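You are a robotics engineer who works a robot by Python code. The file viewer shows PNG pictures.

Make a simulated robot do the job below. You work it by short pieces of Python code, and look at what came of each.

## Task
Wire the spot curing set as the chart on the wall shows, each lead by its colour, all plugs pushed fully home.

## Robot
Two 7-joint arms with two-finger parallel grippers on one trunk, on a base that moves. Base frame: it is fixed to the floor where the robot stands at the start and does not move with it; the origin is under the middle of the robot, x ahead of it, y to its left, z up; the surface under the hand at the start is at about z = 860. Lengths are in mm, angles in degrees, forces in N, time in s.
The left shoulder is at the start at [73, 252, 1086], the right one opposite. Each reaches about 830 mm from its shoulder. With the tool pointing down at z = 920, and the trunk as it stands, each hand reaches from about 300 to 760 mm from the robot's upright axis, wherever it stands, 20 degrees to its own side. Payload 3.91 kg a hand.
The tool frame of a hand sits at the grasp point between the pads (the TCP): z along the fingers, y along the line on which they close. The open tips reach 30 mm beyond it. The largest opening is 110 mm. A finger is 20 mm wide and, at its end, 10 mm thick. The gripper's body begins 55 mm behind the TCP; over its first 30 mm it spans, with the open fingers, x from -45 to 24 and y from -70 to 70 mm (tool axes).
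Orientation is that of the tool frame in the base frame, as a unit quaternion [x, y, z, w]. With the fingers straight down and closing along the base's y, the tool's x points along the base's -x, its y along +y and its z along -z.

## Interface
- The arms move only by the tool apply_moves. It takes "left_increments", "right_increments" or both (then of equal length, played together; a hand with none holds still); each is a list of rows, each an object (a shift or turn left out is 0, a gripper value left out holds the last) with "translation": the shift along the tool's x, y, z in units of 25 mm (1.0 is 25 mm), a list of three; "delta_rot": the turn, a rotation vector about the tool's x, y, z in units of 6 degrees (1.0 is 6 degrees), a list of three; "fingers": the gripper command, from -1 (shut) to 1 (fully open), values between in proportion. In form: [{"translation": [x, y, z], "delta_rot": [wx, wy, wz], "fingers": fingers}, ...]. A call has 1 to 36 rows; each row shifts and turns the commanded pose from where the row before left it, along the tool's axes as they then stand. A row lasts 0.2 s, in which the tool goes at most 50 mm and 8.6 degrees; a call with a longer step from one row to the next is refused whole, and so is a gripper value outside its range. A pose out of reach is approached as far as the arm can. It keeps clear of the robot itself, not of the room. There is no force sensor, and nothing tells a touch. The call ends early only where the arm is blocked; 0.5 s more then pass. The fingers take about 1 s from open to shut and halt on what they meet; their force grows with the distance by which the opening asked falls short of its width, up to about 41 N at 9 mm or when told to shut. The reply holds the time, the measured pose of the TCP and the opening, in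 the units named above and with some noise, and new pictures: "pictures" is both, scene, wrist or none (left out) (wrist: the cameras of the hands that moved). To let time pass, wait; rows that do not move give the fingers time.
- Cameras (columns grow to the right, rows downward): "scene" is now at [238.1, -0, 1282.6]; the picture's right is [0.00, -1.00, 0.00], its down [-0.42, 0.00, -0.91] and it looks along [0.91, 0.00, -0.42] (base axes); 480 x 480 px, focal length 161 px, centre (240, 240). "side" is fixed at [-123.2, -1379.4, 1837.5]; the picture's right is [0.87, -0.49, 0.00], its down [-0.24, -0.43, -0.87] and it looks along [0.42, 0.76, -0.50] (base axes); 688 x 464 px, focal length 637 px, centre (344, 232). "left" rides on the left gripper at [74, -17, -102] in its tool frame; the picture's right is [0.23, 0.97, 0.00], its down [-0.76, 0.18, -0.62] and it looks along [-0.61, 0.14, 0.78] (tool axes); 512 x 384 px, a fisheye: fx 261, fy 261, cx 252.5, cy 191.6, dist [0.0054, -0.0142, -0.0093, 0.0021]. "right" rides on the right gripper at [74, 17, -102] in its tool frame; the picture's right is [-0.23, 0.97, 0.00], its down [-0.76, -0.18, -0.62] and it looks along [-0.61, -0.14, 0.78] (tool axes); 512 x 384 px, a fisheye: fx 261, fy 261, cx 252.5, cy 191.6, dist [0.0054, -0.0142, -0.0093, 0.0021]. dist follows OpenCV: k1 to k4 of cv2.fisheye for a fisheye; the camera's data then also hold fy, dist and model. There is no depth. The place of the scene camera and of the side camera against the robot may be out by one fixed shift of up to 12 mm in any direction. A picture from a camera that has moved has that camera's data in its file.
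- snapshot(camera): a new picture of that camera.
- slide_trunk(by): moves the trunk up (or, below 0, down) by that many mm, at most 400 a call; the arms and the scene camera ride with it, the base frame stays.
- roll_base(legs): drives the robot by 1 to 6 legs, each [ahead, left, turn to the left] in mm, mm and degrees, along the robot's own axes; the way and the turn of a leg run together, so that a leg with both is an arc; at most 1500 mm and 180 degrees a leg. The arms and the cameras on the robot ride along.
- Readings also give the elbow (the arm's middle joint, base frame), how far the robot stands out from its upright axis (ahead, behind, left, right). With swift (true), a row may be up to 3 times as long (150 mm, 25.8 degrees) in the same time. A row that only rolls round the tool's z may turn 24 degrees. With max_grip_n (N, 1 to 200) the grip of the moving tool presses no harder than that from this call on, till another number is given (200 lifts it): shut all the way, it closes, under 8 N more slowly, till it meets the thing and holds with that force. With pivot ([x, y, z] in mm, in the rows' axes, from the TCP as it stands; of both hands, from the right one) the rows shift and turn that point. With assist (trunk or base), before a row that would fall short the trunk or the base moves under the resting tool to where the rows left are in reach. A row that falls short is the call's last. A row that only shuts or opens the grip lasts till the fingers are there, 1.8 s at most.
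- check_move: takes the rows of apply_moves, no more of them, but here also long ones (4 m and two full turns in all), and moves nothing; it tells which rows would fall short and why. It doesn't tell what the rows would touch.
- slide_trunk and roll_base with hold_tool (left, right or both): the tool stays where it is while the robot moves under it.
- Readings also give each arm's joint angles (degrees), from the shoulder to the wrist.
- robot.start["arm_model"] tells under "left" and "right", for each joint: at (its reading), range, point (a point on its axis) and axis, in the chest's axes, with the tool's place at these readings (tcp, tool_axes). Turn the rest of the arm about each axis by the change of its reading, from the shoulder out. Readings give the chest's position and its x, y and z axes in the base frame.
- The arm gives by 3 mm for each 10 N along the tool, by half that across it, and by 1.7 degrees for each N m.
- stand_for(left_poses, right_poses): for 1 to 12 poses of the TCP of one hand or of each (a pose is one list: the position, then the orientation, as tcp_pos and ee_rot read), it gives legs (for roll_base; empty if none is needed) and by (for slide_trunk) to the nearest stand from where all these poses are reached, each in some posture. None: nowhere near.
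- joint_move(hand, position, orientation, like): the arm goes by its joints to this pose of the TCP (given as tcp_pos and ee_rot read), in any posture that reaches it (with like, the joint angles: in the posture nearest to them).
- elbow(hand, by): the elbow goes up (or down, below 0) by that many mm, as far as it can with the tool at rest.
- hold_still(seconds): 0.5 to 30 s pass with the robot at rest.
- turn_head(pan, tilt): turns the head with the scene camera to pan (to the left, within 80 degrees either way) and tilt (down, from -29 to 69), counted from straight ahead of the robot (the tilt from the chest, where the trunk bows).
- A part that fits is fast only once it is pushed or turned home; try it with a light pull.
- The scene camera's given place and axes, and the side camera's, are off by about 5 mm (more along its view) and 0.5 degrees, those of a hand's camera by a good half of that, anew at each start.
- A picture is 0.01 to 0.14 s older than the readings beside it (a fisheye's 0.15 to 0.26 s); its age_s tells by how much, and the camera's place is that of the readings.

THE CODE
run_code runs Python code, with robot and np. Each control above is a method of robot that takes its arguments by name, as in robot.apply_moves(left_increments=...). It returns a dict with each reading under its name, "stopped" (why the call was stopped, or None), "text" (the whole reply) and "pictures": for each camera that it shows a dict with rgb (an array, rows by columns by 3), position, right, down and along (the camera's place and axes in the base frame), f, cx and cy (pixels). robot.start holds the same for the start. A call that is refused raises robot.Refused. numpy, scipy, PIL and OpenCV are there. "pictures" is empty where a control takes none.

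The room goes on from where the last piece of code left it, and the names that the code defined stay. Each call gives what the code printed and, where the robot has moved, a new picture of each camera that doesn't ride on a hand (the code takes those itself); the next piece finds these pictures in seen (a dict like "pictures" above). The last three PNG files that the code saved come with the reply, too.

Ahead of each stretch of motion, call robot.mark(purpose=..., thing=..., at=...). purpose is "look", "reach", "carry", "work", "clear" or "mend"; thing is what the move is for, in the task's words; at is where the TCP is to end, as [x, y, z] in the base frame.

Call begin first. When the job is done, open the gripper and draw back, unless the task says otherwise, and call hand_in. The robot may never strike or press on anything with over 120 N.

Request:
begin()

```text
The code runs in /workdir/runs/start0.
clock: 0.0
left_tcp_pos: [356.9, 76.7, 1230.0]
left_ee_rot: [0.002, 1.0, -0.001, 0.0]
left_width: 110.1
left_joint angles: [154.4, 21.5, -69.2, 96.5, 128.8, -115.2, 89.9]
left_elbow: [332.1, 347.7, 1270.5]
right_tcp_pos: [365.6, -231.1, 1206.5]
right_ee_rot: [0.0, 1.0, 0.0, 0.0]
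right_width: 110.1
right_joint angles: [19.4, 141.1, 47.4, 107.4, -34.3, 94.4, -132.5]
right_elbow: [147.9, -444.2, 1352.0]
trunk travel left (down, up): [-350.0, 164.0]
robot x, y, heading: [0.7, 0.0, 0.2]
stands out: [421.0, 306.0, 419.0, 523.0]
chest position: [55.4, 0.4, 1097.5]
chest axes: [[0.8595, 0.0, -0.5112], [0.0, 1.0, 0.0], [0.5112, 0.0, 0.8595]]
head pan, tilt: [0.0, 24.8]
at 0 s; pictures: scene, side
```

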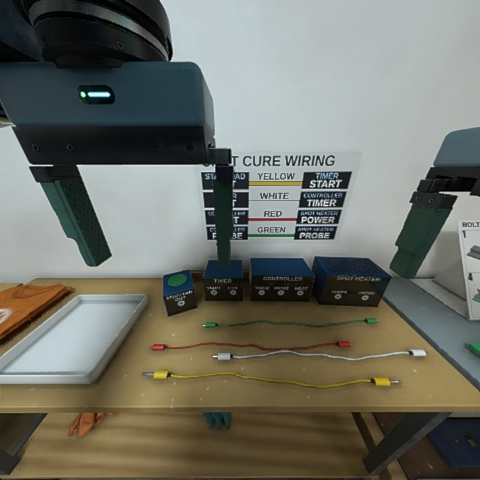

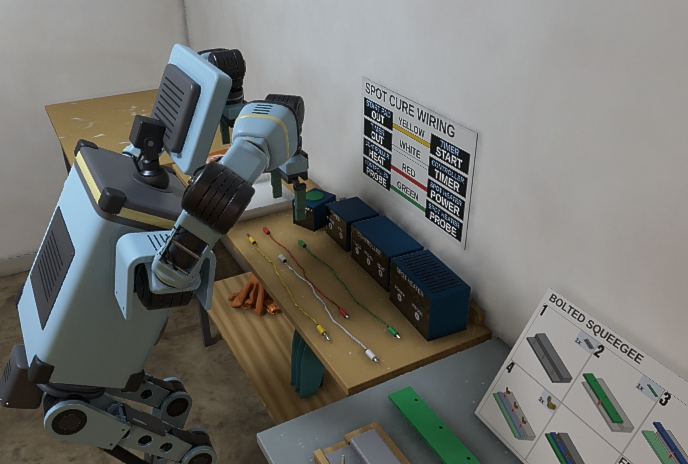

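```python
from PIL import Image
import cv2, json
print(robot.start.keys())
print(robot.start['text'])
print(robot.start['arm_model'])
P={}
for c in ['scene','side','left','right']:
    r=robot.snapshot(camera=c)
    P[c]=r['pictures'][c]
    print(c,{k:v for k,v in P[c].items() if k!='rgb'})
def up(p,box,s,name):
    im=Image.fromarray(p['rgb']).crop(box)
    im=im.resize((im.width*s,im.height*s),Image.BICUBIC); im.save(name)
up(P['scene'],(130,140,440,410),4,'a.png')
up(P['side'],(230,60,500,380),4,'b.png')
Image.fromarray(np.hstack([P['left']['rgb'],P['right']['rgb']])).resize((2048,768),Image.BICUBIC).save('c.png')
```

```text
dict_keys(['stopped', 'text', 'clock', 'left_tcp_pos', 'left_ee_rot', 'left_width', 'left_joint angles', 'left_elbow', 'right_tcp_pos', 'right_ee_rot', 'right_width', 'right_joint angles', 'right_elbow', 'trunk travel left (down, up)', 'robot x, y, heading', 'stands out', 'chest position', 'chest axes', 'head pan, tilt', 'pictures', 'arm_model'])
clock: 0.0
left_tcp_pos: [356.9, 76.7, 1230.0]
left_ee_rot: [0.002, 1.0, -0.001, 0.0]
left_width: 110.1
left_joint angles: [154.4, 21.5, -69.2, 96.5, 128.8, -115.2, 89.9]
left_elbow: [332.1, 347.7, 1270.5]
right_tcp_pos: [365.6, -231.1, 1206.5]
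right_ee_rot: [0.0, 1.0, 0.0, 0.0]
right_width: 110.1
right_joint angles: [19.4, 141.1, 47.4, 107.4, -34.3, 94.4, -132.5]
right_elbow: [147.9, -444.2, 1352.0]
trunk travel left (down, up): [-350.0, 164.0]
robot x, y, heading: [0.7, 0.0, 0.2]
stands out: [421.0, 306.0, 419.0, 523.0]
chest position: [55.4, 0.4, 1097.5]
chest axes: [[0.8595, 0.0, -0.5112], [0.0, 1.0, 0.0], [0.5112, 0.0, 0.8595]]
head pan, tilt: [0.0, 24.8]
{'left': {'at': [154.44, 21.52, -69.15, 96.47, 128.81, -115.16, 89.93], 'range': [[-66.0, 170.0], [-23.0, 147.0], [-147.0, 147.0], [2.0, 144.0], [-164.0, 164.0], [-115.0, 115.0], [-172.0, 172.0]], 'point': [[20.0, 182.0, 0.0], [20.0, 252.0, 0.0], [60.1, 288.6, 83.8], [148.4, 348.0, 293.2], [138.4, 267.0, 355.7], [93.0, 77.9, 432.0], [121.2, 77.9, 384.7]], 'axis': [[0.0, -1.0, 0.0], [-0.9021, 0.0, 0.4315], [-0.4015, -0.3668, -0.8392], [0.8994, -0.3311, -0.2855], [0.2173, 0.9052, -0.3653], [-0.8593, -0.0001, -0.5115], [-0.5115, -0.0002, 0.8593]], 'slides': [False, False, False, False, False, False, False], 'tcp': [190.2, 78.0, 268.7], 'tool_axes': [[-0.8593, 0.0012, -0.5115], [0.0009, 1.0, 0.0007], [0.5115, 0.0002, -0.8593]]}, 'right': {'at': [19.36, 141.13, 47.38, 107.43, -34.3, 94.35, -132.54], 'range': [[-66.0, 170.0], [-23.0, 147.0], [-147.0, 147.0], [2.0, 144.0], [-164.0, 164.0], [-115.0, 115.0], [-172.0, 172.0]], 'point': [[20.0, -182.0, 0.0], [20.0, -252.0, 0.0], [-5.8, -314.7, 73.3], [-51.3, -443.7, 264.2], [-1.2, -384.3, 331.5], [111.7, -230.8, 417.1], [139.9, -230.8, 369.9]], 'axis': [[0.0, -1.0, 0.0], [-0.9434, 0.0, -0.3316], [-0.2581, -0.6276, 0.7345], [-0.8352, 0.5271, 0.1569], [0.5407, 0.7346, 0.4099], [-0.6331, 0.6762, -0.3767], [0.5113, -0.0001, -0.8594]], 'slides': [False, False, False, False, False, False, False], 'tcp': [208.9, -230.8, 253.8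], 'tool_axes': [[-0.8594, 0.0, -0.5113], [0.0001, 1.0, -0.0001], [0.5113, -0.0001, -0.8594]]}}
scene {'position': array([ 238.1,   -0. , 1282.6]), 'right': array([ 0., -1.,  0.]), 'down': array([-0.4198,  0.    , -0.9076]), 'along': array([ 0.9076,  0.    , -0.4198]), 'f': 160.9, 'cx': 240.0, 'cy': 240.0, 'age_s': 0.107}
side {'position': array([ -123.2, -1379.4,  1837.5]), 'right': array([ 0.8735, -0.4867,  0.    ]), 'down': array([-0.2423, -0.4349, -0.8673]), 'along': array([ 0.4221,  0.7576, -0.4978]), 'f': 637.4, 'cx': 344.0, 'cy': 232.0, 'age_s': 0.112}
left {'position': array([ 285. ,   60.5, 1332.2]), 'right': array([-2.265e-01,  9.740e-01, -3.000e-04]), 'down': array([0.7613, 0.1772, 0.6237]), 'along': array([ 0.6076,  0.141 , -0.7816]), 'f': 261.0, 'cx': 252.5, 'cy': 191.6, 'fy': 261.0, 'dist': array([ 0.0054, -0.0142, -0.0093,  0.0021]), 'model': 'fisheye', 'age_s': 0.176}
right {'position': array([ 291.5, -213.1, 1310.5]), 'right': array([ 0.2288,  0.9735, -0.0013]), 'down': array([ 0.762 , -0.1783,  0.6225]), 'along': array([ 0.6058, -0.1434, -0.7826]), 'f': 261.0, 'cx': 252.5, 'cy': 191.6, 'fy': 261.0, 'dist': array([ 0.0054, -0.0142, -0.0093,  0.0021]), 'model': 'fisheye', 'age_s': 0.17}
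at 0 s; pictures: a.png, b.png
```

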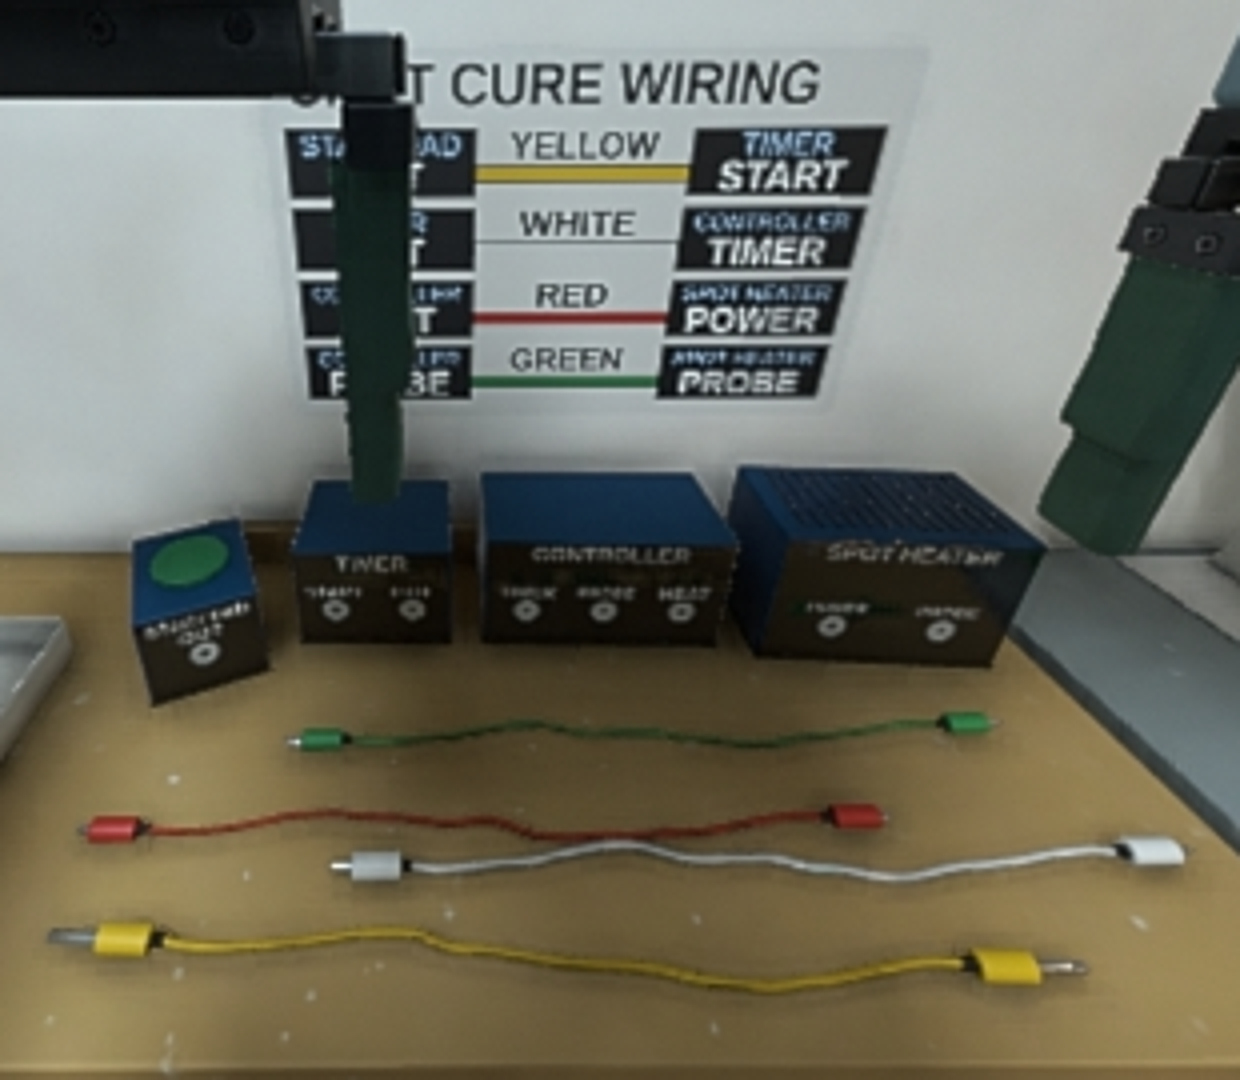

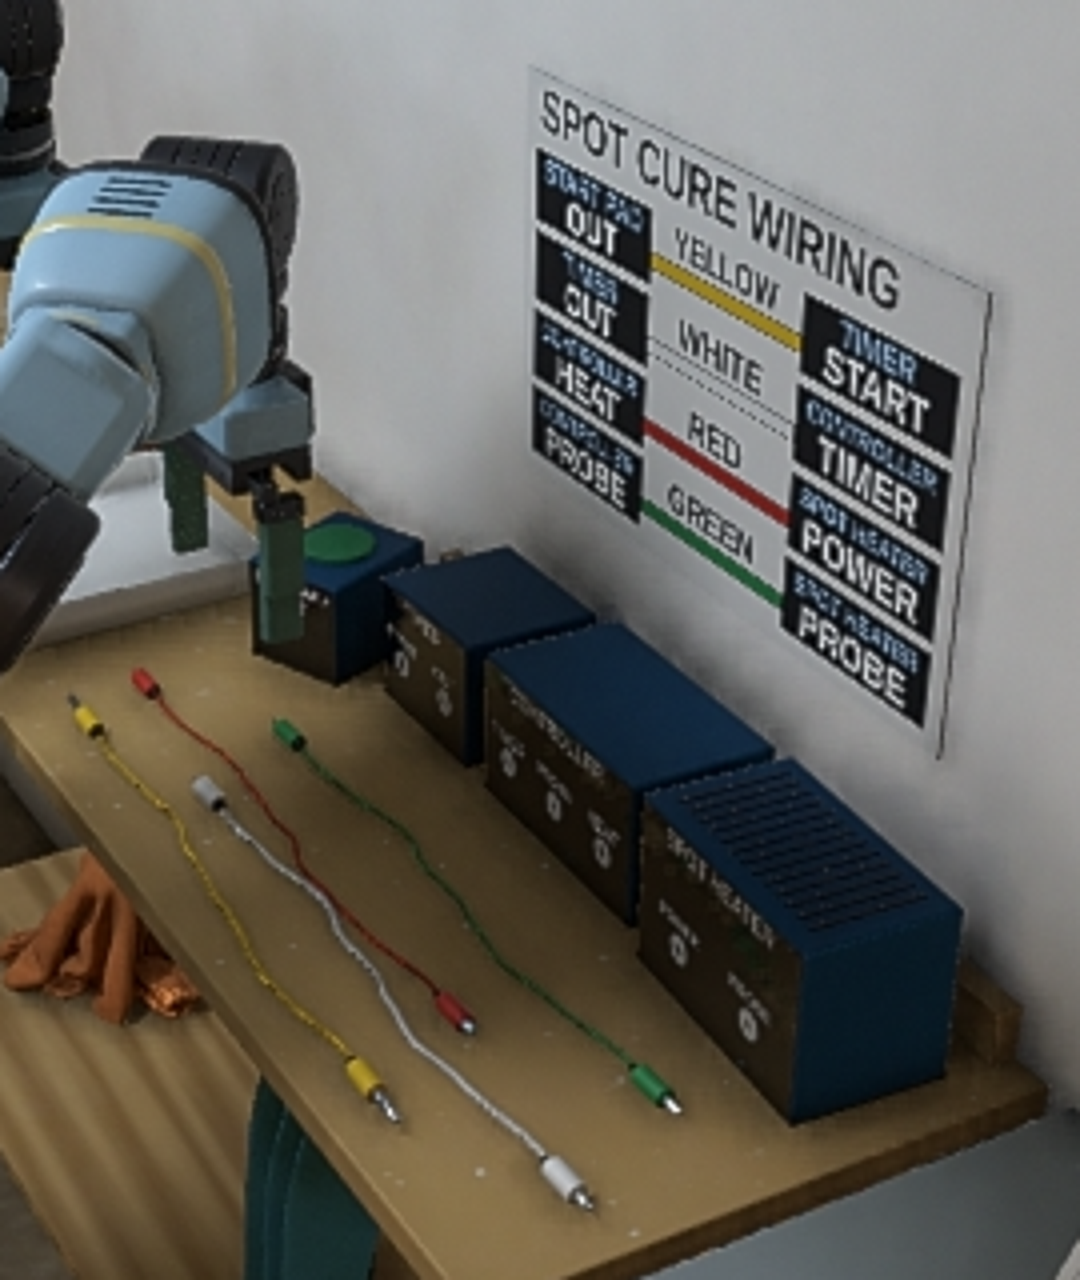

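View /workdir/runs/start0/c.png

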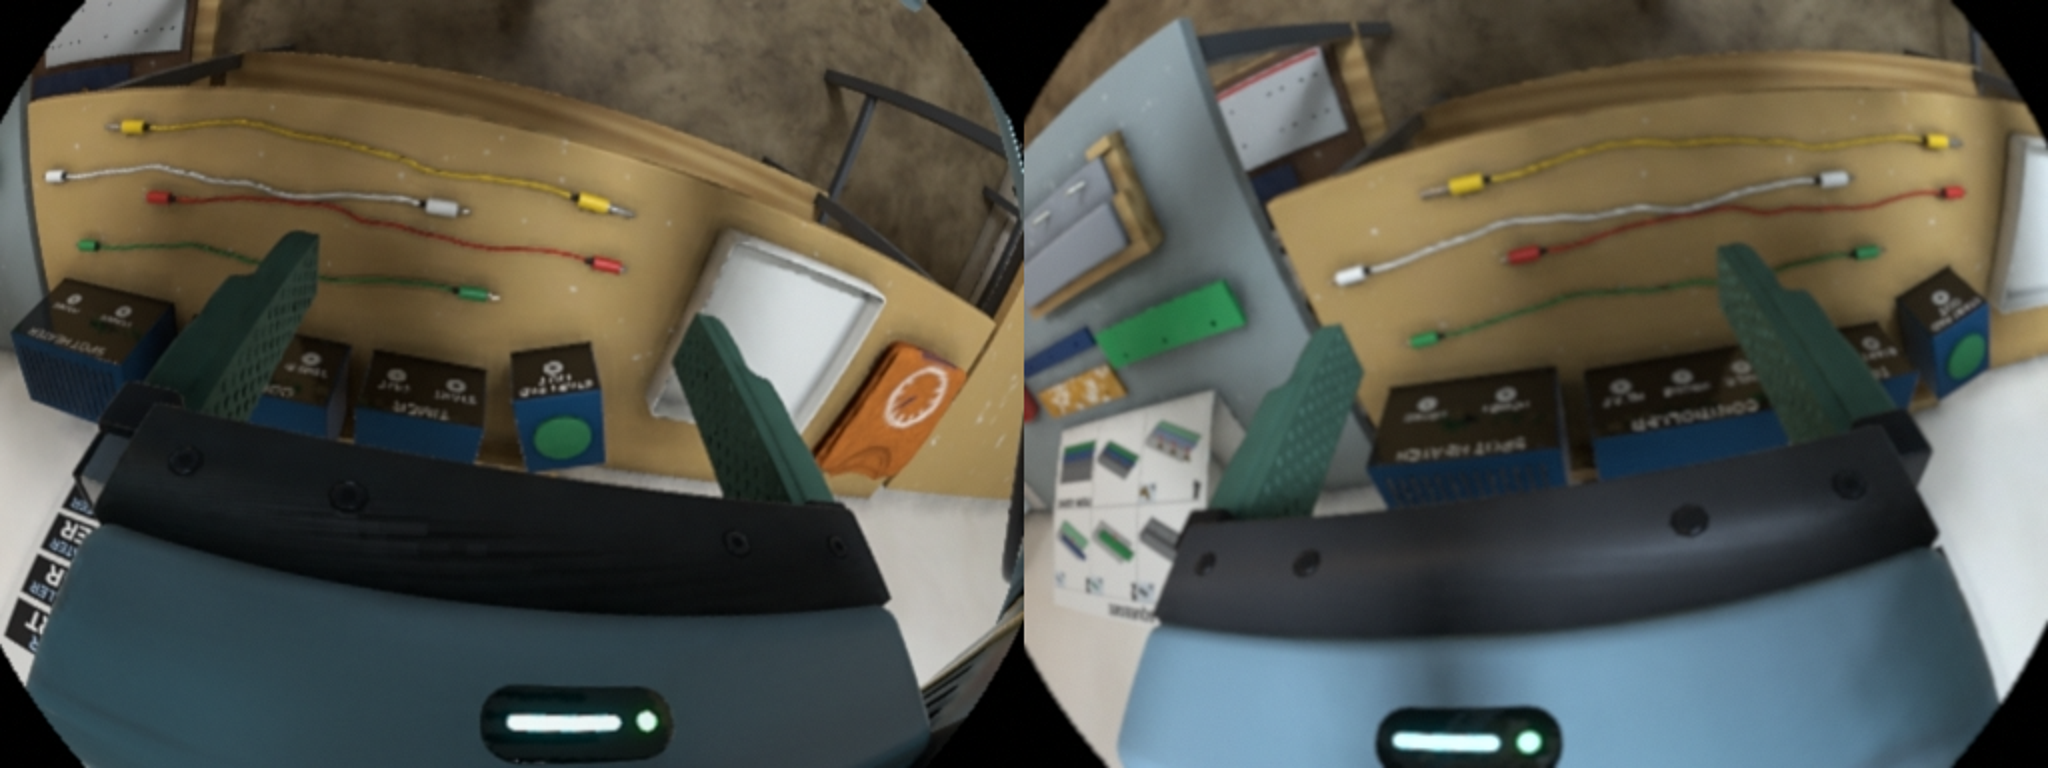

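```python
from scipy.spatial.transform import Rotation as Rot
from scipy.optimize import least_squares
np.set_printoptions(precision=2,suppress=True,linewidth=160)
def avg(c,n=8):
    ps=[robot.snapshot(camera=c)['pictures'][c] for _ in range(n)]
    p=dict(ps[0]); p['rgb']=np.clip(np.mean([q['rgb'].astype(float) for q in ps],0)+.5,0,255).astype(np.uint8)
    for k in ['position','right','down','along']:
        p[k]=np.mean([q[k] for q in ps],0)
    return p
def camR(p):
    M=np.array([p['right'],p['down'],p['along']]).T
    u,s,vt=np.linalg.svd(M); return u@vt
def proj(p,X):
    X=np.atleast_2d(X).astype(float); c=(X-p['position'])@camR(p)
    if p.get('model')=='fisheye':
        r=np.hypot(c[:,0],c[:,1]); th=np.arctan2(r,c[:,2]); k=p['dist']
        td=th*(1+k[0]*th**2+k[1]*th**4+k[2]*th**6+k[3]*th**8)
        s=td/np.maximum(r,1e-9)
        return np.c_[p['cx']+p['f']*c[:,0]*s,p['cy']+p['f']*c[:,1]*s]
    return np.c_[p['cx']+p['f']*c[:,0]/c[:,2],p['cy']+p['f']*c[:,1]/c[:,2]]
def ray(p,uv):
    x=(uv[0]-p['cx'])/p['f']; y=(uv[1]-p['cy'])/p['f']
    if p.get('model')=='fisheye':
        td=np.hypot(x,y); th=td; k=p['dist']
        for _ in range(20): th=td/(1+k[0]*th**2+k[1]*th**4+k[2]*th**6+k[3]*th**8)
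        d=np.array([x/max(td,1e-9)*np.sin(th),y/max(td,1e-9)*np.sin(th),np.cos(th)])
    else: d=np.array([x,y,1.]); d/=np.linalg.norm(d)
    return camR(p)@d
def onz(p,uv,z):
    d=ray(p,uv); return p['position']+d*(z-p['position'][2])/d[2]
def tri(obs):
    A=np.zeros((3,3));b=np.zeros(3)
    for p,uv in obs:
        d=ray(p,uv); M=np.eye(3)-np.outer(d,d); A+=M; b+=M@p['position']
    X=np.linalg.solve(A,b)
    return X,[ (proj(p,X)[0]-uv) for p,uv in obs]
from PIL import ImageDraw
def zoom(p,box,s,name=None,marks=None,step=10,gamma=1.0,grid=True):
    # pixel centres at integer coords
    rgb=p['rgb']
    if gamma!=1: rgb=(255*(rgb/255.)**gamma).astype(np.uint8)
    im=Image.fromarray(rgb).crop(box); im=im.resize((im.width*s,im.height*s),Image.BICUBIC)
    d=ImageDraw.Draw(im)
    f=lambda u,v:((u-box[0]+.5)*s,(v-box[1]+.5)*s)
    if grid:
        for u in range((box[0]//step+1)*step,box[2],step):
            x,_=f(u,0); d.line([(x,0),(x,8)],fill=(255,255,0)); d.text((x+2,8),str(u),fill=(255,255,0))
        for v in range((box[1]//step+1)*step,box[3],step):
            _,y=f(0,v); d.line([(0,y),(8,y)],fill=(255,255,0)); d.text((10,y-5),str(v),fill=(255,255,0))
    if marks is not None:
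        for u,v in marks:
            x,y=f(u,v); d.line([(x-4,y),(x+4,y)],fill=(255,0,255)); d.line([(x,y-4),(x,y+4)],fill=(255,0,255))
    if name: im.save(name)
    return im
for c in ['scene','side','left','right']: P[c]=avg(c,10)
print(robot.snapshot(camera='scene')['text'])
zoom(P['scene'],(135,250,435,400),6,'a.png')
zoom(P['side'],(240,180,480,380),7,'b.png')
```

```text
taken
at 0 s; pictures: a.png, b.png
```

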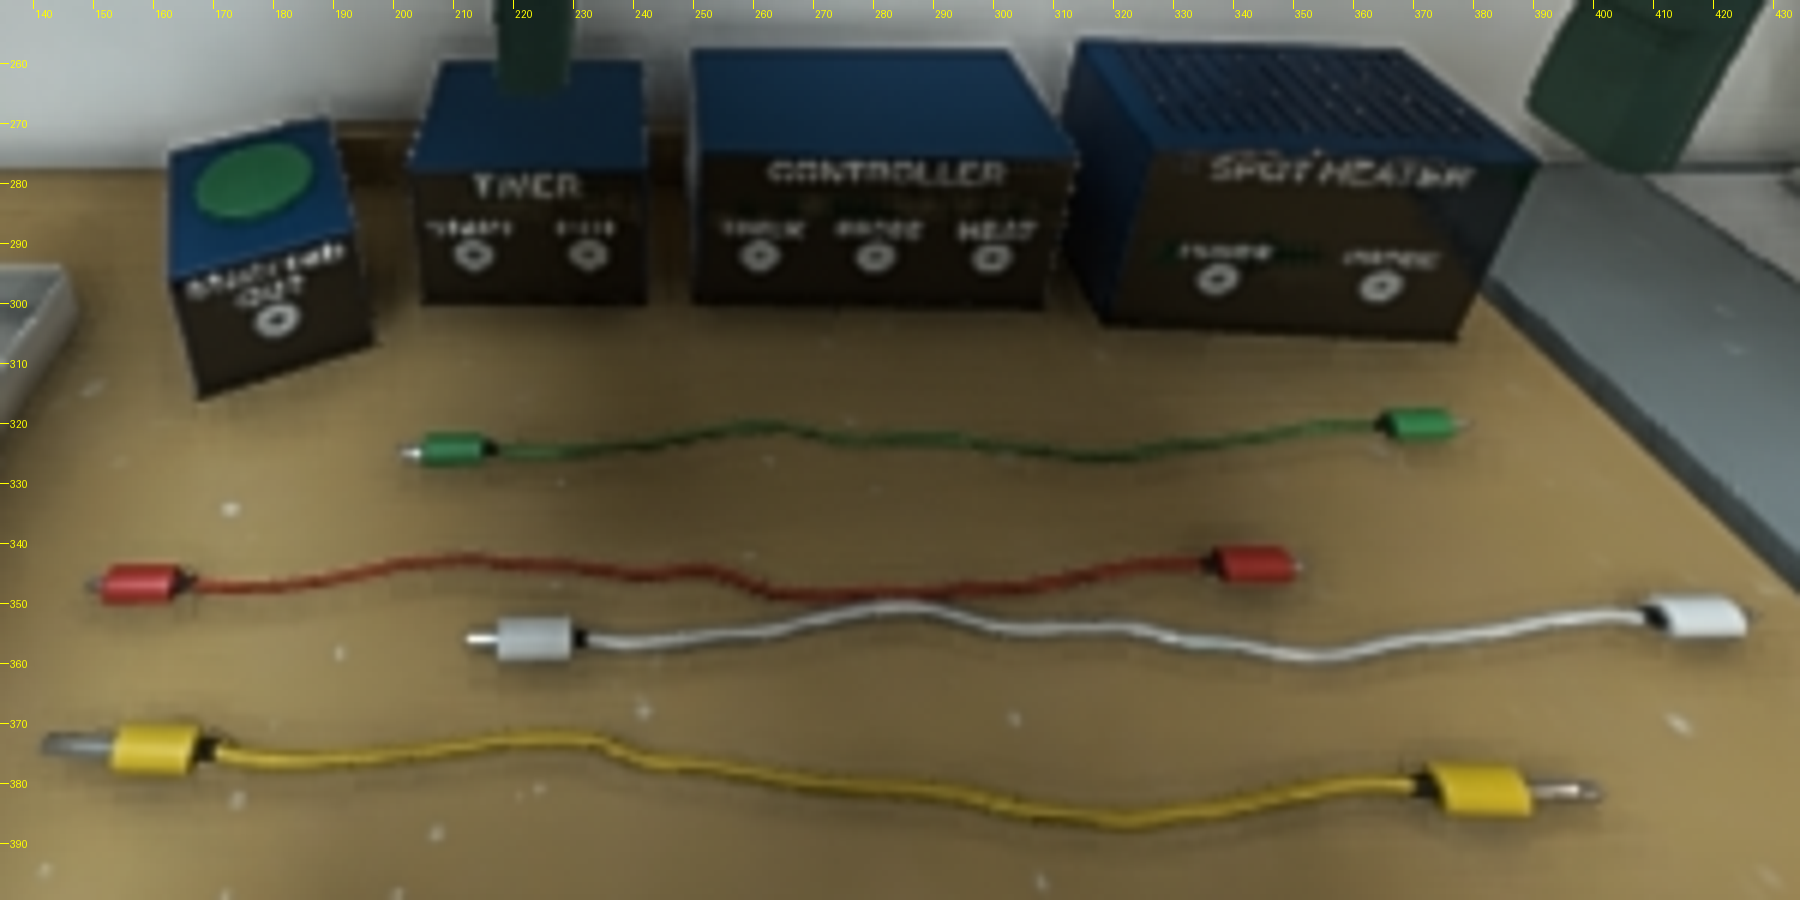

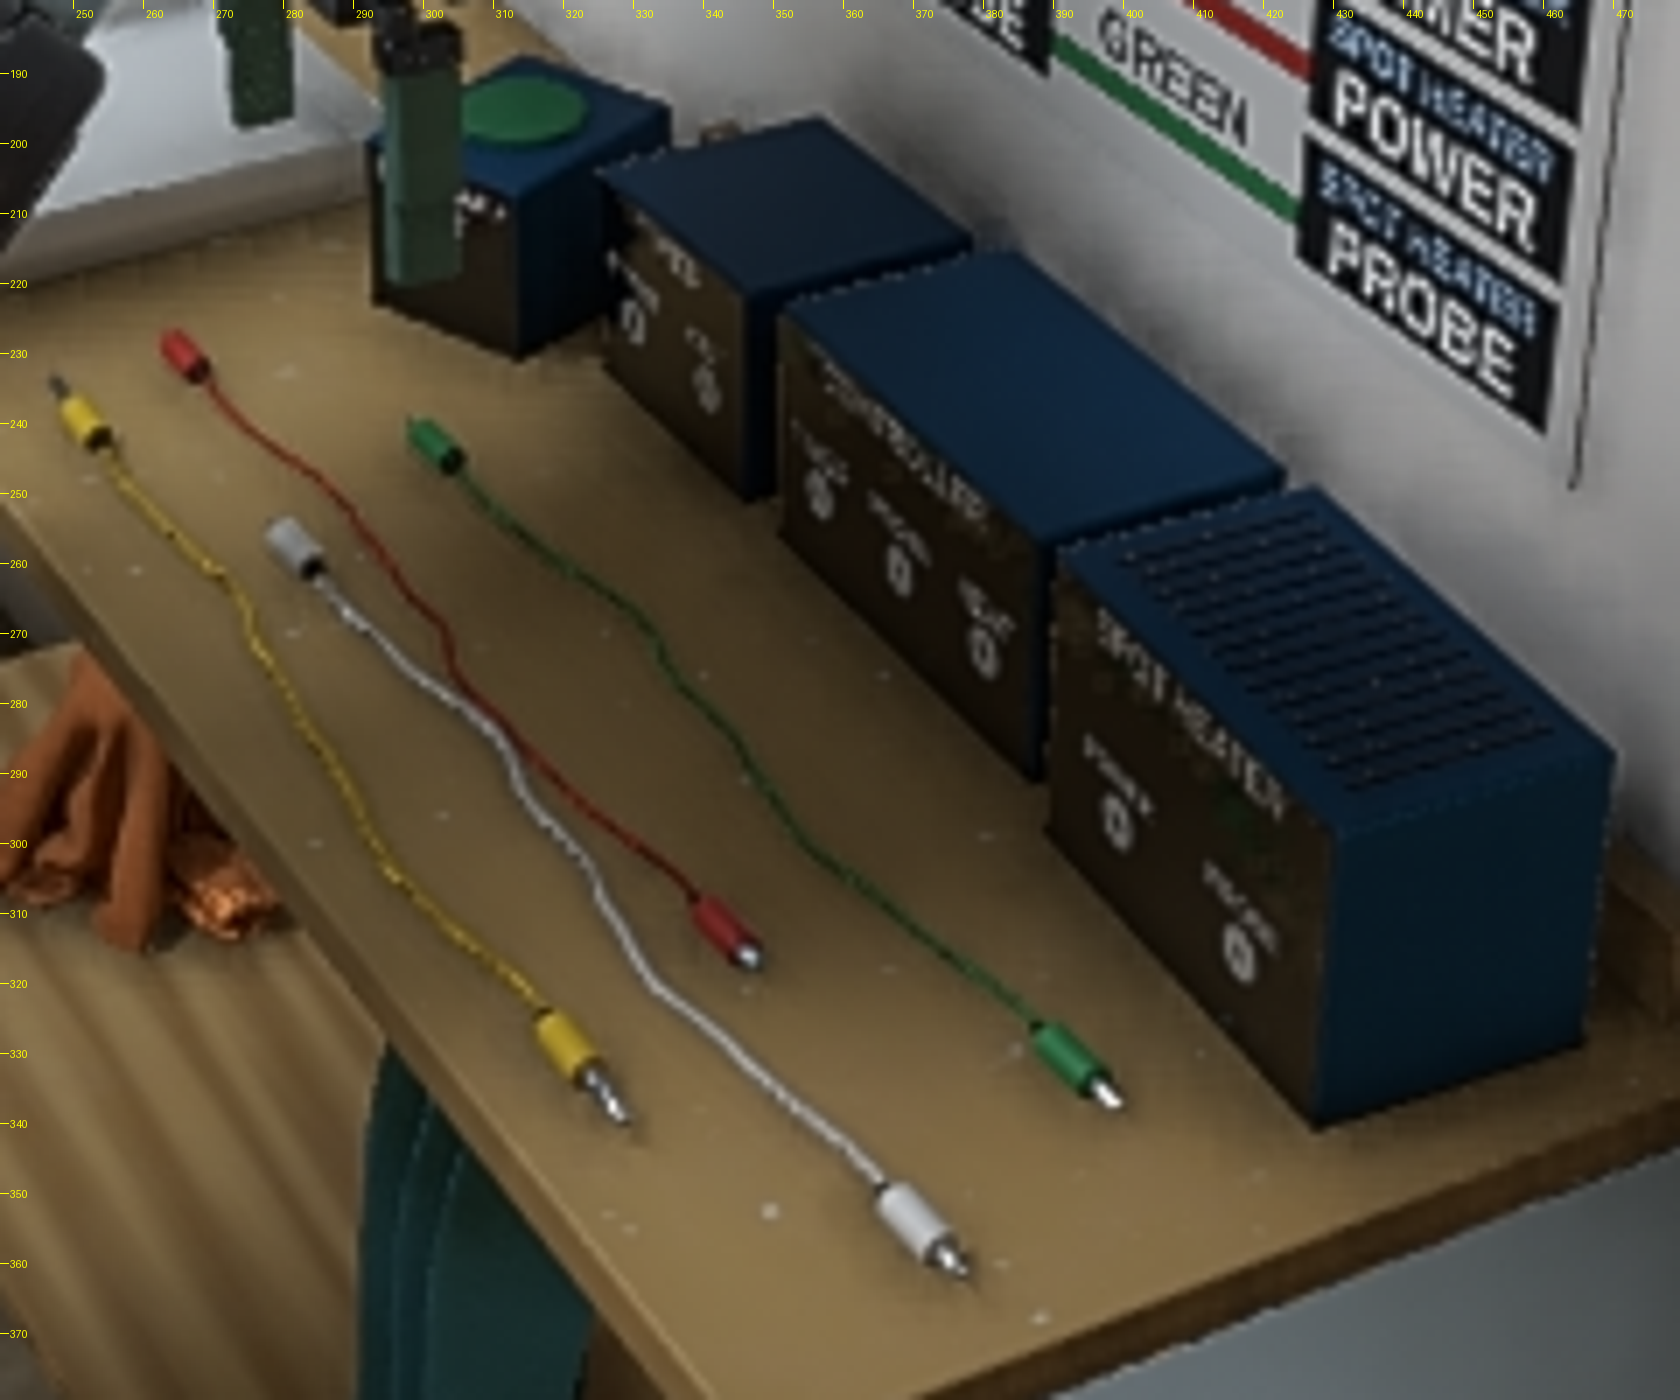

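```python
zoom(P['left'],(0,40,330,240),6,'a.png')
zoom(P['right'],(140,50,510,250),5,'b.png')
```

```text
at 0 s; pictures: a.png, b.png
```

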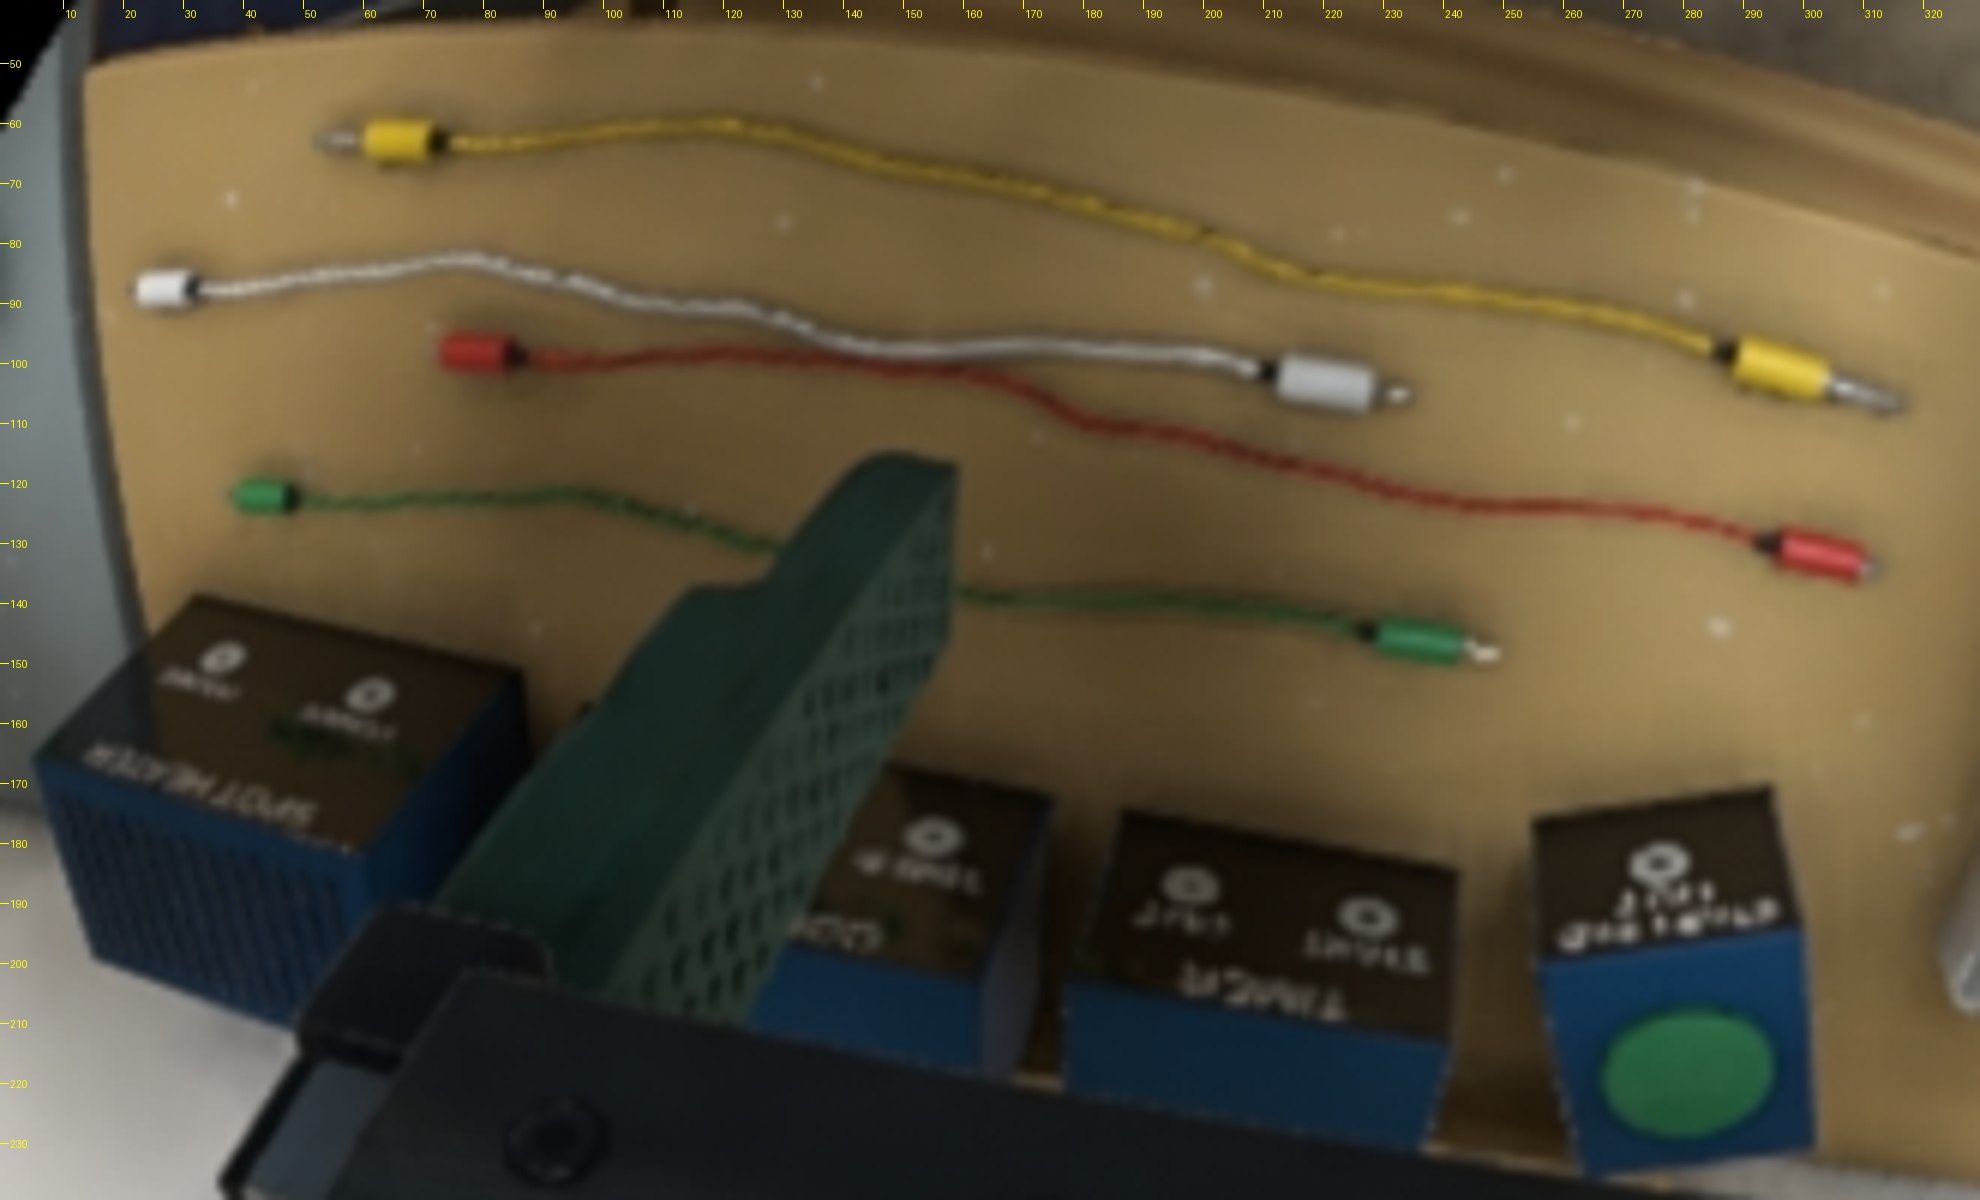

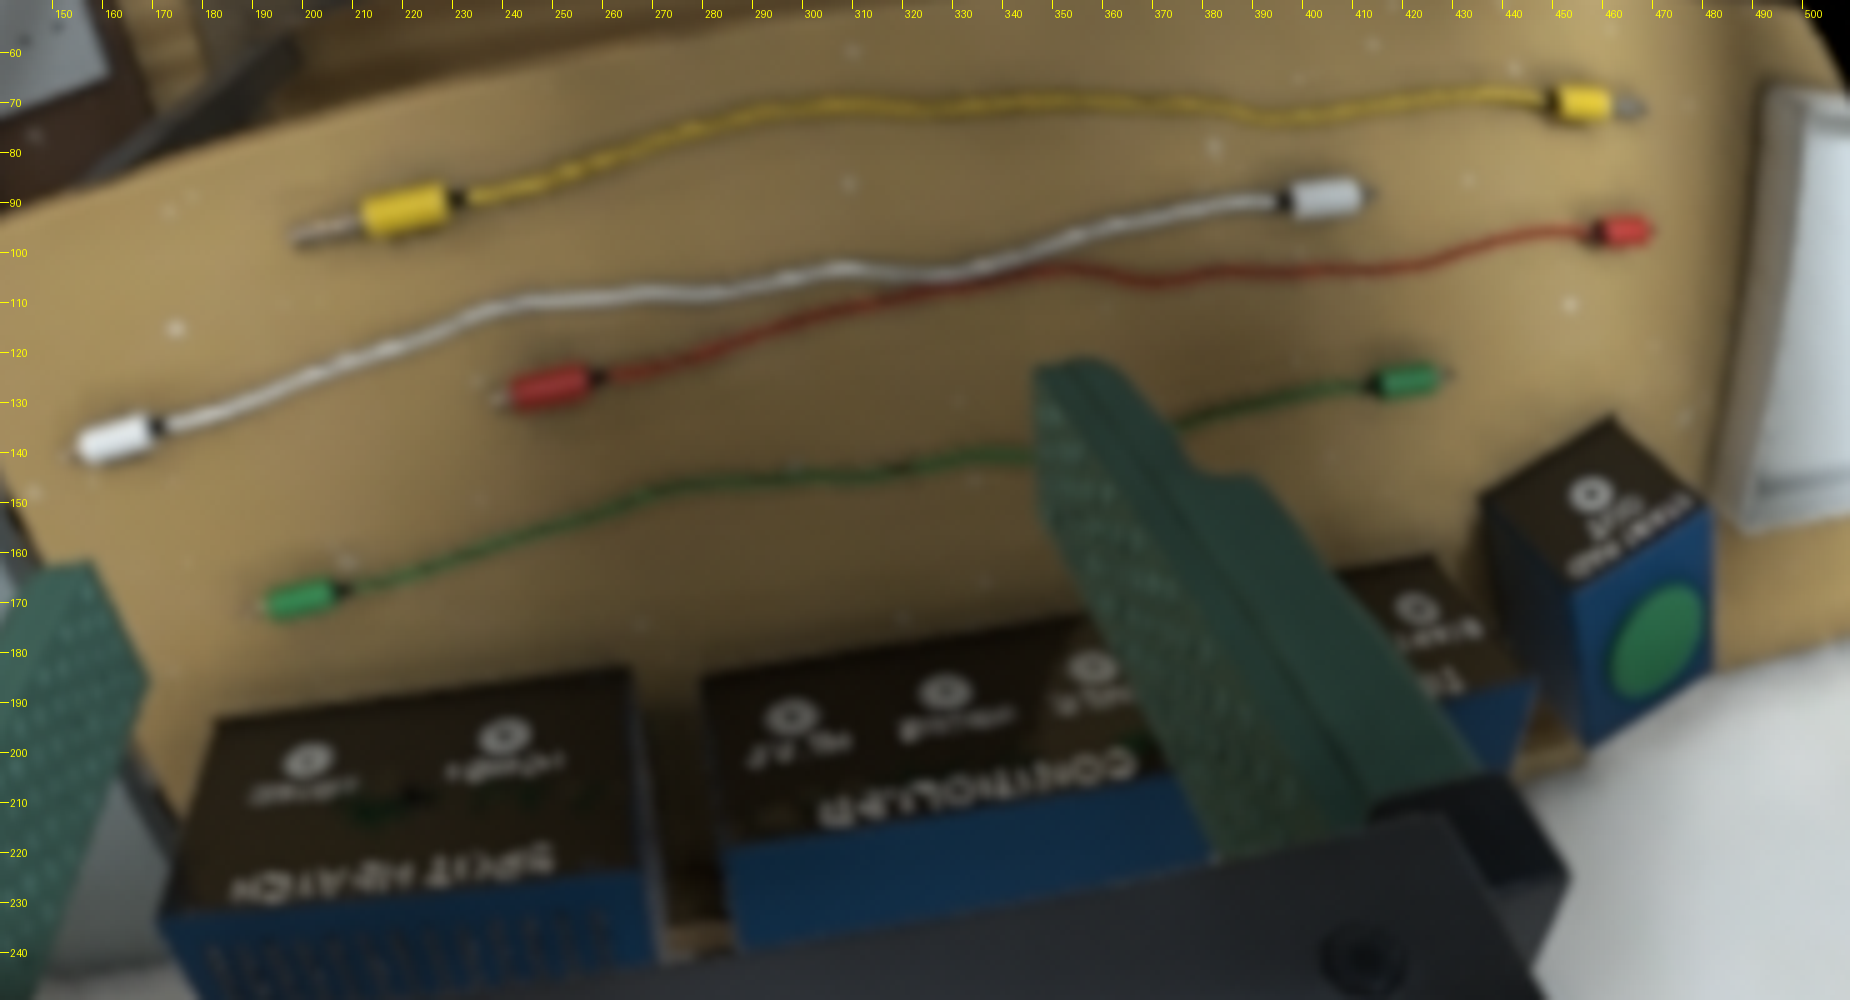

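```python
raw={
'scene':((135,250,6),dict(padOUT=(277,320),tSTART=(473,255),tOUT=(589,255),cTIMER=(760,256),cPROBE=(875,257),cHEAT=(991,258),hPOWER=(1217,279),hPROBE=(1381,286),
 pBL=(199,399),pBR=(376,344),pTL=(168,281),pTR=(352,231),tBL=(421,305),tBR=(647,305),tTL=(410,169),tTR=(649,170),cBL=(692,306),cBR=(1044,309),cTL=(698,153),cTR=(1080,155),hBL=(1102,324),hBR=(1456,341),hTL=(1157,148),hTR=(1541,160),
 s1=(230,509),s2=(339,653),s3=(643,711),s4=(1014,718),s5=(1678,723),s6=(436,833),s7=(237,800),
 gL=(452,450),gR=(1422,424),rL=(138,583),rR=(1256,564),wL=(534,639),wR=(1703,616),yL=(154,749),yR=(1480,790))),
'side':((240,180,7),dict(tSTART=(633,322),tOUT=(707,389),cTIMER=(820,495),cPROBE=(899,572),cHEAT=(984,653),hPOWER=(1117,826),hPROBE=(1239,953),
 pBL=(373,303),pBR=(519,360),pTR=(517,195),tBL=(603,366),tBR=(750,503),tTL=(597,172),tTR=(747,296),cBL=(780,535),cBR=(1035,783),cTL=(779,304),cTR=(1041,545),hBL=(1045,830),hBR=(1318,1131),hTL=(1056,550),hTR=(1338,833),
 s1=(287,372),s3=(293,632),s4=(442,815),s5=(770,1211),
 gL=(433,444),gR=(1066,1058),rL=(183,354),rR=(722,930),wL=(294,547),wR=(914,1221),yL=(84,420),yR=(565,1046))),
'left':((0,40,6),dict(padOUT=(1660,863),tSTART=(1367,918),tOUT=(1190,886),cTIMER=(933,836),hPOWER=(370,694),hPROBE=(222,657),
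 pBL=(1772,787),pBR=(1533,821),pTL=(1803,926),pTR=(1540,966),tBL=(1460,872),tBR=(1122,809),tTL=(1450,1046),tTR=(1066,980),cBL=(1053,796),cTL=(982,980),hBL=(522,669),hBR=(197,595),hTL=(362,856),hTR=(34,757),
 s1=(1719,627),s2=(1572,422),s3=(1203,286),s4=(783,221),s5=(231,199),s6=(1459,216),s7=(1685,299),
 gL=(1420,641),gR=(260,496),rL=(1820,557),rR=(475,353),wL=(1326,384),wR=(161,288),yL=(1781,369),yR=(397,141))),
'right':((140,50,5),dict(padOUT=(1591,494),tSTART=(1416,609),cTIMER=(1092,668),cPROBE=(945,692),cHEAT=(792,716),hPOWER=(504,736),hPROBE=(308,760),
 pBL=(1612,416),pBR=(1479,496),pTL=(1713,503),pTR=(1574,594),tBL=(1434,555),tTL=(1536,678),cBR=(703,678),cTR=(724,850),hBL=(630,667),hBR=(215,720),hTL=(643,870),hTR=(160,918),
 s1=(1570,304),s2=(1468,180),s3=(1214,147),s4=(850,183),s5=(176,328),s6=(1373,44),s7=(1515,69),
 gL=(1410,381),gR=(300,600),rL=(1627,231),rR=(550,387),wL=(1327,197),wR=(114,439),yL=(1585,103),yR=(405,210)))}
OBS={c:{k:np.array([b[0]+x/b[2]-.5,b[1]+y/b[2]-.5]) for k,(x,y) in d.items()} for c,(b,d) in raw.items()}
names=list(OBS['scene'].keys())
X0={k:tri([(P[c],OBS[c][k]) for c in OBS if k in OBS[c]])[0] for k in names}
def adj(p,v):
    q=dict(p); R=camR(p)@Rot.from_rotvec(np.radians(v[3:6])).as_matrix()
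    q['position']=p['position']+camR(p)@v[:3]; q['right'],q['down'],q['along']=R.T
    return q
cams=list(OBS)
sig={'scene':[8,8,10,.5,.5,.5],'side':[8,8,10,.5,.5,.5],'left':[2.5,2.5,3,.3,.3,.3],'right':[2.5,2.5,3,.3,.3,.3]}
def res(x):
    r=[]; X=x[25:].reshape(-1,3); zt=x[24]
    for i,c in enumerate(cams):
        q=adj(P[c],x[6*i:6*i+6]); r+=list(x[6*i:6*i+6]/sig[c])
        idx=[j for j,k in enumerate(names) if k in OBS[c]]
        r+=list(((proj(q,X[idx])-np.array([OBS[c][names[j]] for j in idx]))/.4).ravel())
    for j,k in enumerate(names):
        if k[0]=='s' or k[1:] in('BL','BR'): r.append((X[j,2]-zt)/.7)
    return np.array(r)
x0=np.r_[np.zeros(24),860,np.array([X0[k] for k in names]).ravel()]
s=least_squares(res,x0,loss='soft_l1')
print(s.x[:24].reshape(4,6),s.x[24],np.sqrt(np.mean(s.fun**2)))
W={k:s.x[25:].reshape(-1,3)[j] for j,k in enumerate(names)}
CV={c:s.x[6*i:6*i+6] for i,c in enumerate(cams)}
for k in names: print(k,W[k],X0[k])
for b in 'ptch':
    d=(W[b+'BL']+W[b+'TL']-W[b+'BR']-W[b+'TR'])/2; print(b,d,np.degrees(np.arctan2(-d[0],d[1])))
```

```text
[[ -0.11   1.35 -13.02  -0.53   0.09   0.16]
 [ -1.91   1.74   0.24  -0.23  -0.23   0.19]
 [ -0.18   0.73  -0.03  -0.11   0.08   0.13]
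 [  0.04  -0.14   0.57  -0.04  -0.03  -0.27]] 861.90903001395 0.39704499675385496
padOUT [590.75 182.52 900.15] [585.88 175.96 912.06]
tSTART [636.2   87.77 901.08] [639.34  86.49 906.3 ]
tOUT [636.51  23.88 900.72] [641.69  23.19 905.9 ]
cTIMER [635.59 -71.42 900.29] [639.82 -71.1  904.28]
cPROBE [ 634.46 -135.04  900.07] [ 642.23 -133.34  903.47]
cHEAT [ 633.24 -198.98  899.85] [ 641.39 -197.1   902.86]
hPOWER [ 616.71 -315.73  900.18] [ 621.95 -314.43  903.  ]
hPROBE [ 610.71 -399.23  901.21] [ 616.1  -397.89  903.84]
pBL [575.26 223.79 861.8 ] [576.98 218.75 870.15]
pBR [609.05 142.2  862.31] [609.82 138.04 871.5 ]
pTL [572.62 221.95 945.37] [567.66 213.75 956.38]
pTR [609.24 143.76 943.3 ] [612.01 141.44 948.65]
tBL [638.3  121.05 862.  ] [640.83 118.9  868.5 ]
tBR [637.91  -8.68 861.86] [643.51  -9.12 867.23]
tTL [636.63 119.17 959.09] [639.53 117.22 964.  ]
tTR [637.18  -8.44 959.42] [642.55  -8.78 963.84]
cBL [637.31 -35.37 861.76] [643.28 -35.26 866.52]
cBR [ 634.53 -234.13  861.83] [ 642.61 -232.5   864.86]
cTL [636.79 -34.63 968.77] [642.38 -34.71 973.1 ]
cTR [ 633.97 -234.02  968.14] [ 642.32 -232.41  970.69]
hBL [ 621.36 -262.9   862.23] [ 625.99 -261.69  866.29]
hBR [ 609.39 -451.26  861.88] [ 614.98 -449.81  864.57]
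hTL [ 620.19 -263.02  985.29] [ 625.51 -262.29  987.56]
hTR [ 609.93 -448.9   983.86] [ 615.49 -447.91  986.03]
s1 [515.78 185.11 861.79] [517.71 179.99 871.15]
s2 [455.13 118.37 861.8 ] [454.08 113.43 875.26]
s3 [434.34  -3.58 861.77] [438.13  -4.73 869.38]
s4 [ 431.07 -144.77  862.02] [ 435.5  -143.83  868.33]
s5 [ 428.93 -396.16  861.85] [ 434.38 -393.77  865.48]
s6 [397.15  69.15 861.88] [397.67  65.57 876.  ]
s7 [407.03 142.18 861.94] [406.74 135.53 877.72]
gL [539.58  86.82 870.49] [542.17  84.41 877.79]
gR [ 551.04 -386.48  871.21] [ 556.21 -384.78  874.35]
rL [477.55 207.94 870.92] [479.05 201.16 881.87]
rR [ 483.9  -265.44  870.22] [ 488.74 -263.79  874.43]
wL [455.16  40.31 871.29] [458.35  38.25 879.36]
wR [ 461.64 -433.54  872.02] [ 467.09 -431.23  875.25]
yL [418.52 175.27 871.45] [420.92 168.68 883.09]
yR [ 404.84 -297.86  871.55] [ 410.17 -295.56  875.92]
p [-35.21  79.89   0.78] 23.782307970850294
t [ -0.08 128.67  -0.09] 0.035368487515830285
c [  2.8  199.08   0.28] -0.8058067562011931
h [ 11.11 187.12   0.89] -3.3990199102036707
at 0 s; pictures: none, as the robot has not moved
```

```python
r=robot.snapshot(camera='left'); print(r.keys())
for c in ['left','right']:
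    ps=[robot.snapshot(camera=c)['pictures'][c] for _ in range(12)]
    pos=np.array([p['position'] for p in ps]); al=np.array([p['along'] for p in ps])
    print(c,pos.mean(0),pos.std(0),np.degrees(al.std(0)))
    print(pos[:4])
AM=robot.start['arm_model']
def fk(h,q):
    m=AM[h]; R=np.array(m['tool_axes']).T; p=np.array(m['tcp'],float); el=np.array(m['point'][3],float); wr=np.array(m['point'][5],float)
    for j in range(6,-1,-1):
        Rj=Rot.from_rotvec(np.array(m['axis'][j])/np.linalg.norm(m['axis'][j])*np.radians(q[j]-m['at'][j])).as_matrix(); c=np.array(m['point'][j])
        p=Rj@(p-c)+c; R=Rj@R
        if j<3: el=Rj@(el-c)+c
    return p,R,el
chest=(np.array(robot.start['chest position']),np.array(robot.start['chest axes']).T)
def fkw(h,q,ch=None):
    ch=ch or chest
    p,R,el=fk(h,q); return ch[0]+ch[1]@p,ch[1]@R,ch[0]+ch[1]@el
print(fkw('left',robot.start['left_joint angles']),fkw('right',robot.start['right_joint angles']))
R0=np.diag([-1.,1,-1])
def ori(yaw,tilt): return Rot.from_euler('ZY',[yaw,-tilt],degrees=True).as_matrix()@R0
def ik(h,p,R,q0,ch=None,w=0.02):
    rg=np.array(AM[h]['range'])
    def f(q):
        pp,RR,_=fkw(h,q,ch); return np.r_[pp-p,200*Rot.from_matrix(RR@R.T).as_rotvec(),w*(q-q0)]
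    s=least_squares(f,np.clip(q0,rg[:,0]+.1,rg[:,1]-.1),bounds=(rg[:,0],rg[:,1]),max_nfev=60)
    return s.x,np.linalg.norm(s.fun[:6])
def rows_between(p0,Ra,p1,Rb,n):
    rv=Rot.from_matrix(Ra.T@Rb).as_rotvec(); out=[]; R=Ra
    for i in range(n):
        out.append(dict(translation=list(R.T@(p1-p0)/n/25),delta_rot=list(np.degrees(rv)/n/6)))
        R=R@Rot.from_rotvec(rv/n).as_matrix()
    return out
def cur(r,h): return np.array(r[h+'_tcp_pos'],float),Rot.from_quat(r[h+'_ee_rot']).as_matrix()
def gp(G,yaw,tilt,gz=24):
    R=ori(yaw,tilt); return np.array(G,float)-gz*R[:,2],R
def chain(h,poses,n=6,r=None):
    p,R=cur(r or robot.start,h); rows=[]
    for p1,R1 in poses:
        rows+=rows_between(p,R,p1,R1,n); p,R=p1,R1
    return rows
T=22
L=[gp(W['gL']+[0,0,60],90,T),gp(W['gL'],90,T),gp([540,0,930],45,T),gp([580,-135,900],0,T),gp([620,-135,900],0,T)]
Rr=[gp(W['gR']+[0,0,60],-90,T),gp(W['gR'],-90,T),gp([540,-390,930],-45,T),gp([560,-399,900],-3,T),gp([595,-399,900],-3,T)]
print(robot.check_move(left_increments=chain('left',L))['text'])
print(robot.check_move(right_increments=chain('right',Rr))['text'])
print(robot.check_move(left_increments=chain('left',L),right_increments=chain('right',Rr))['text'])
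```

```text
dict_keys(['stopped', 'text', 'taken', 'pictures'])
left [ 285.    60.5 1332.2] [0. 0. 0.] [0. 0. 0.]
[[ 285.    60.5 1332.2]
 [ 285.    60.5 1332.2]
 [ 285.    60.5 1332.2]
 [ 285.    60.5 1332.2]]
right [ 291.5 -213.1 1310.5] [0. 0. 0.] [0. 0. 0.]
[[ 291.5 -213.1 1310.5]
 [ 291.5 -213.1 1310.5]
 [ 291.5 -213.1 1310.5]
 [ 291.5 -213.1 1310.5]]
(array([ 356.35,   78.46, 1230.69]), array([[-1.,  0., -0.],
       [ 0.,  1.,  0.],
       [ 0.,  0., -1.]]), array([ 333.01,  348.28, 1273.46])) (array([ 364.57, -230.56, 1209.26]), array([[-1.,  0.,  0.],
       [ 0.,  1.,  0.],
       [-0.,  0., -1.]]), array([ 146.16, -443.44, 1350.76]))
left hand would fall short: row 28, 30 (row 28: the arm would meet the robot's body; short by 7.0 mm and 0.0 degrees; no clear posture reaches the last pose from here; it does with the base 100.0 mm ahead and 0.0 to the left; it does with the tool turned by [-14.0, 0.0, -6.0] degrees about the base axes; with assist the robot looks for a place from which the rows are in reach)
every row is in reach
left hand would fall short: row 28, 30 (row 28: the arm would meet the robot's body; short by 7.0 mm and 0.0 degrees; no clear posture reaches the last pose from here; it does with the base 100.0 mm ahead and 0.0 to the left; it does with the tool turned by [-14.0, 0.0, -6.0] degrees about the base axes; with assist the robot looks for a place from which the rows are in reach)
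at 0 s; pictures: scene, side
```

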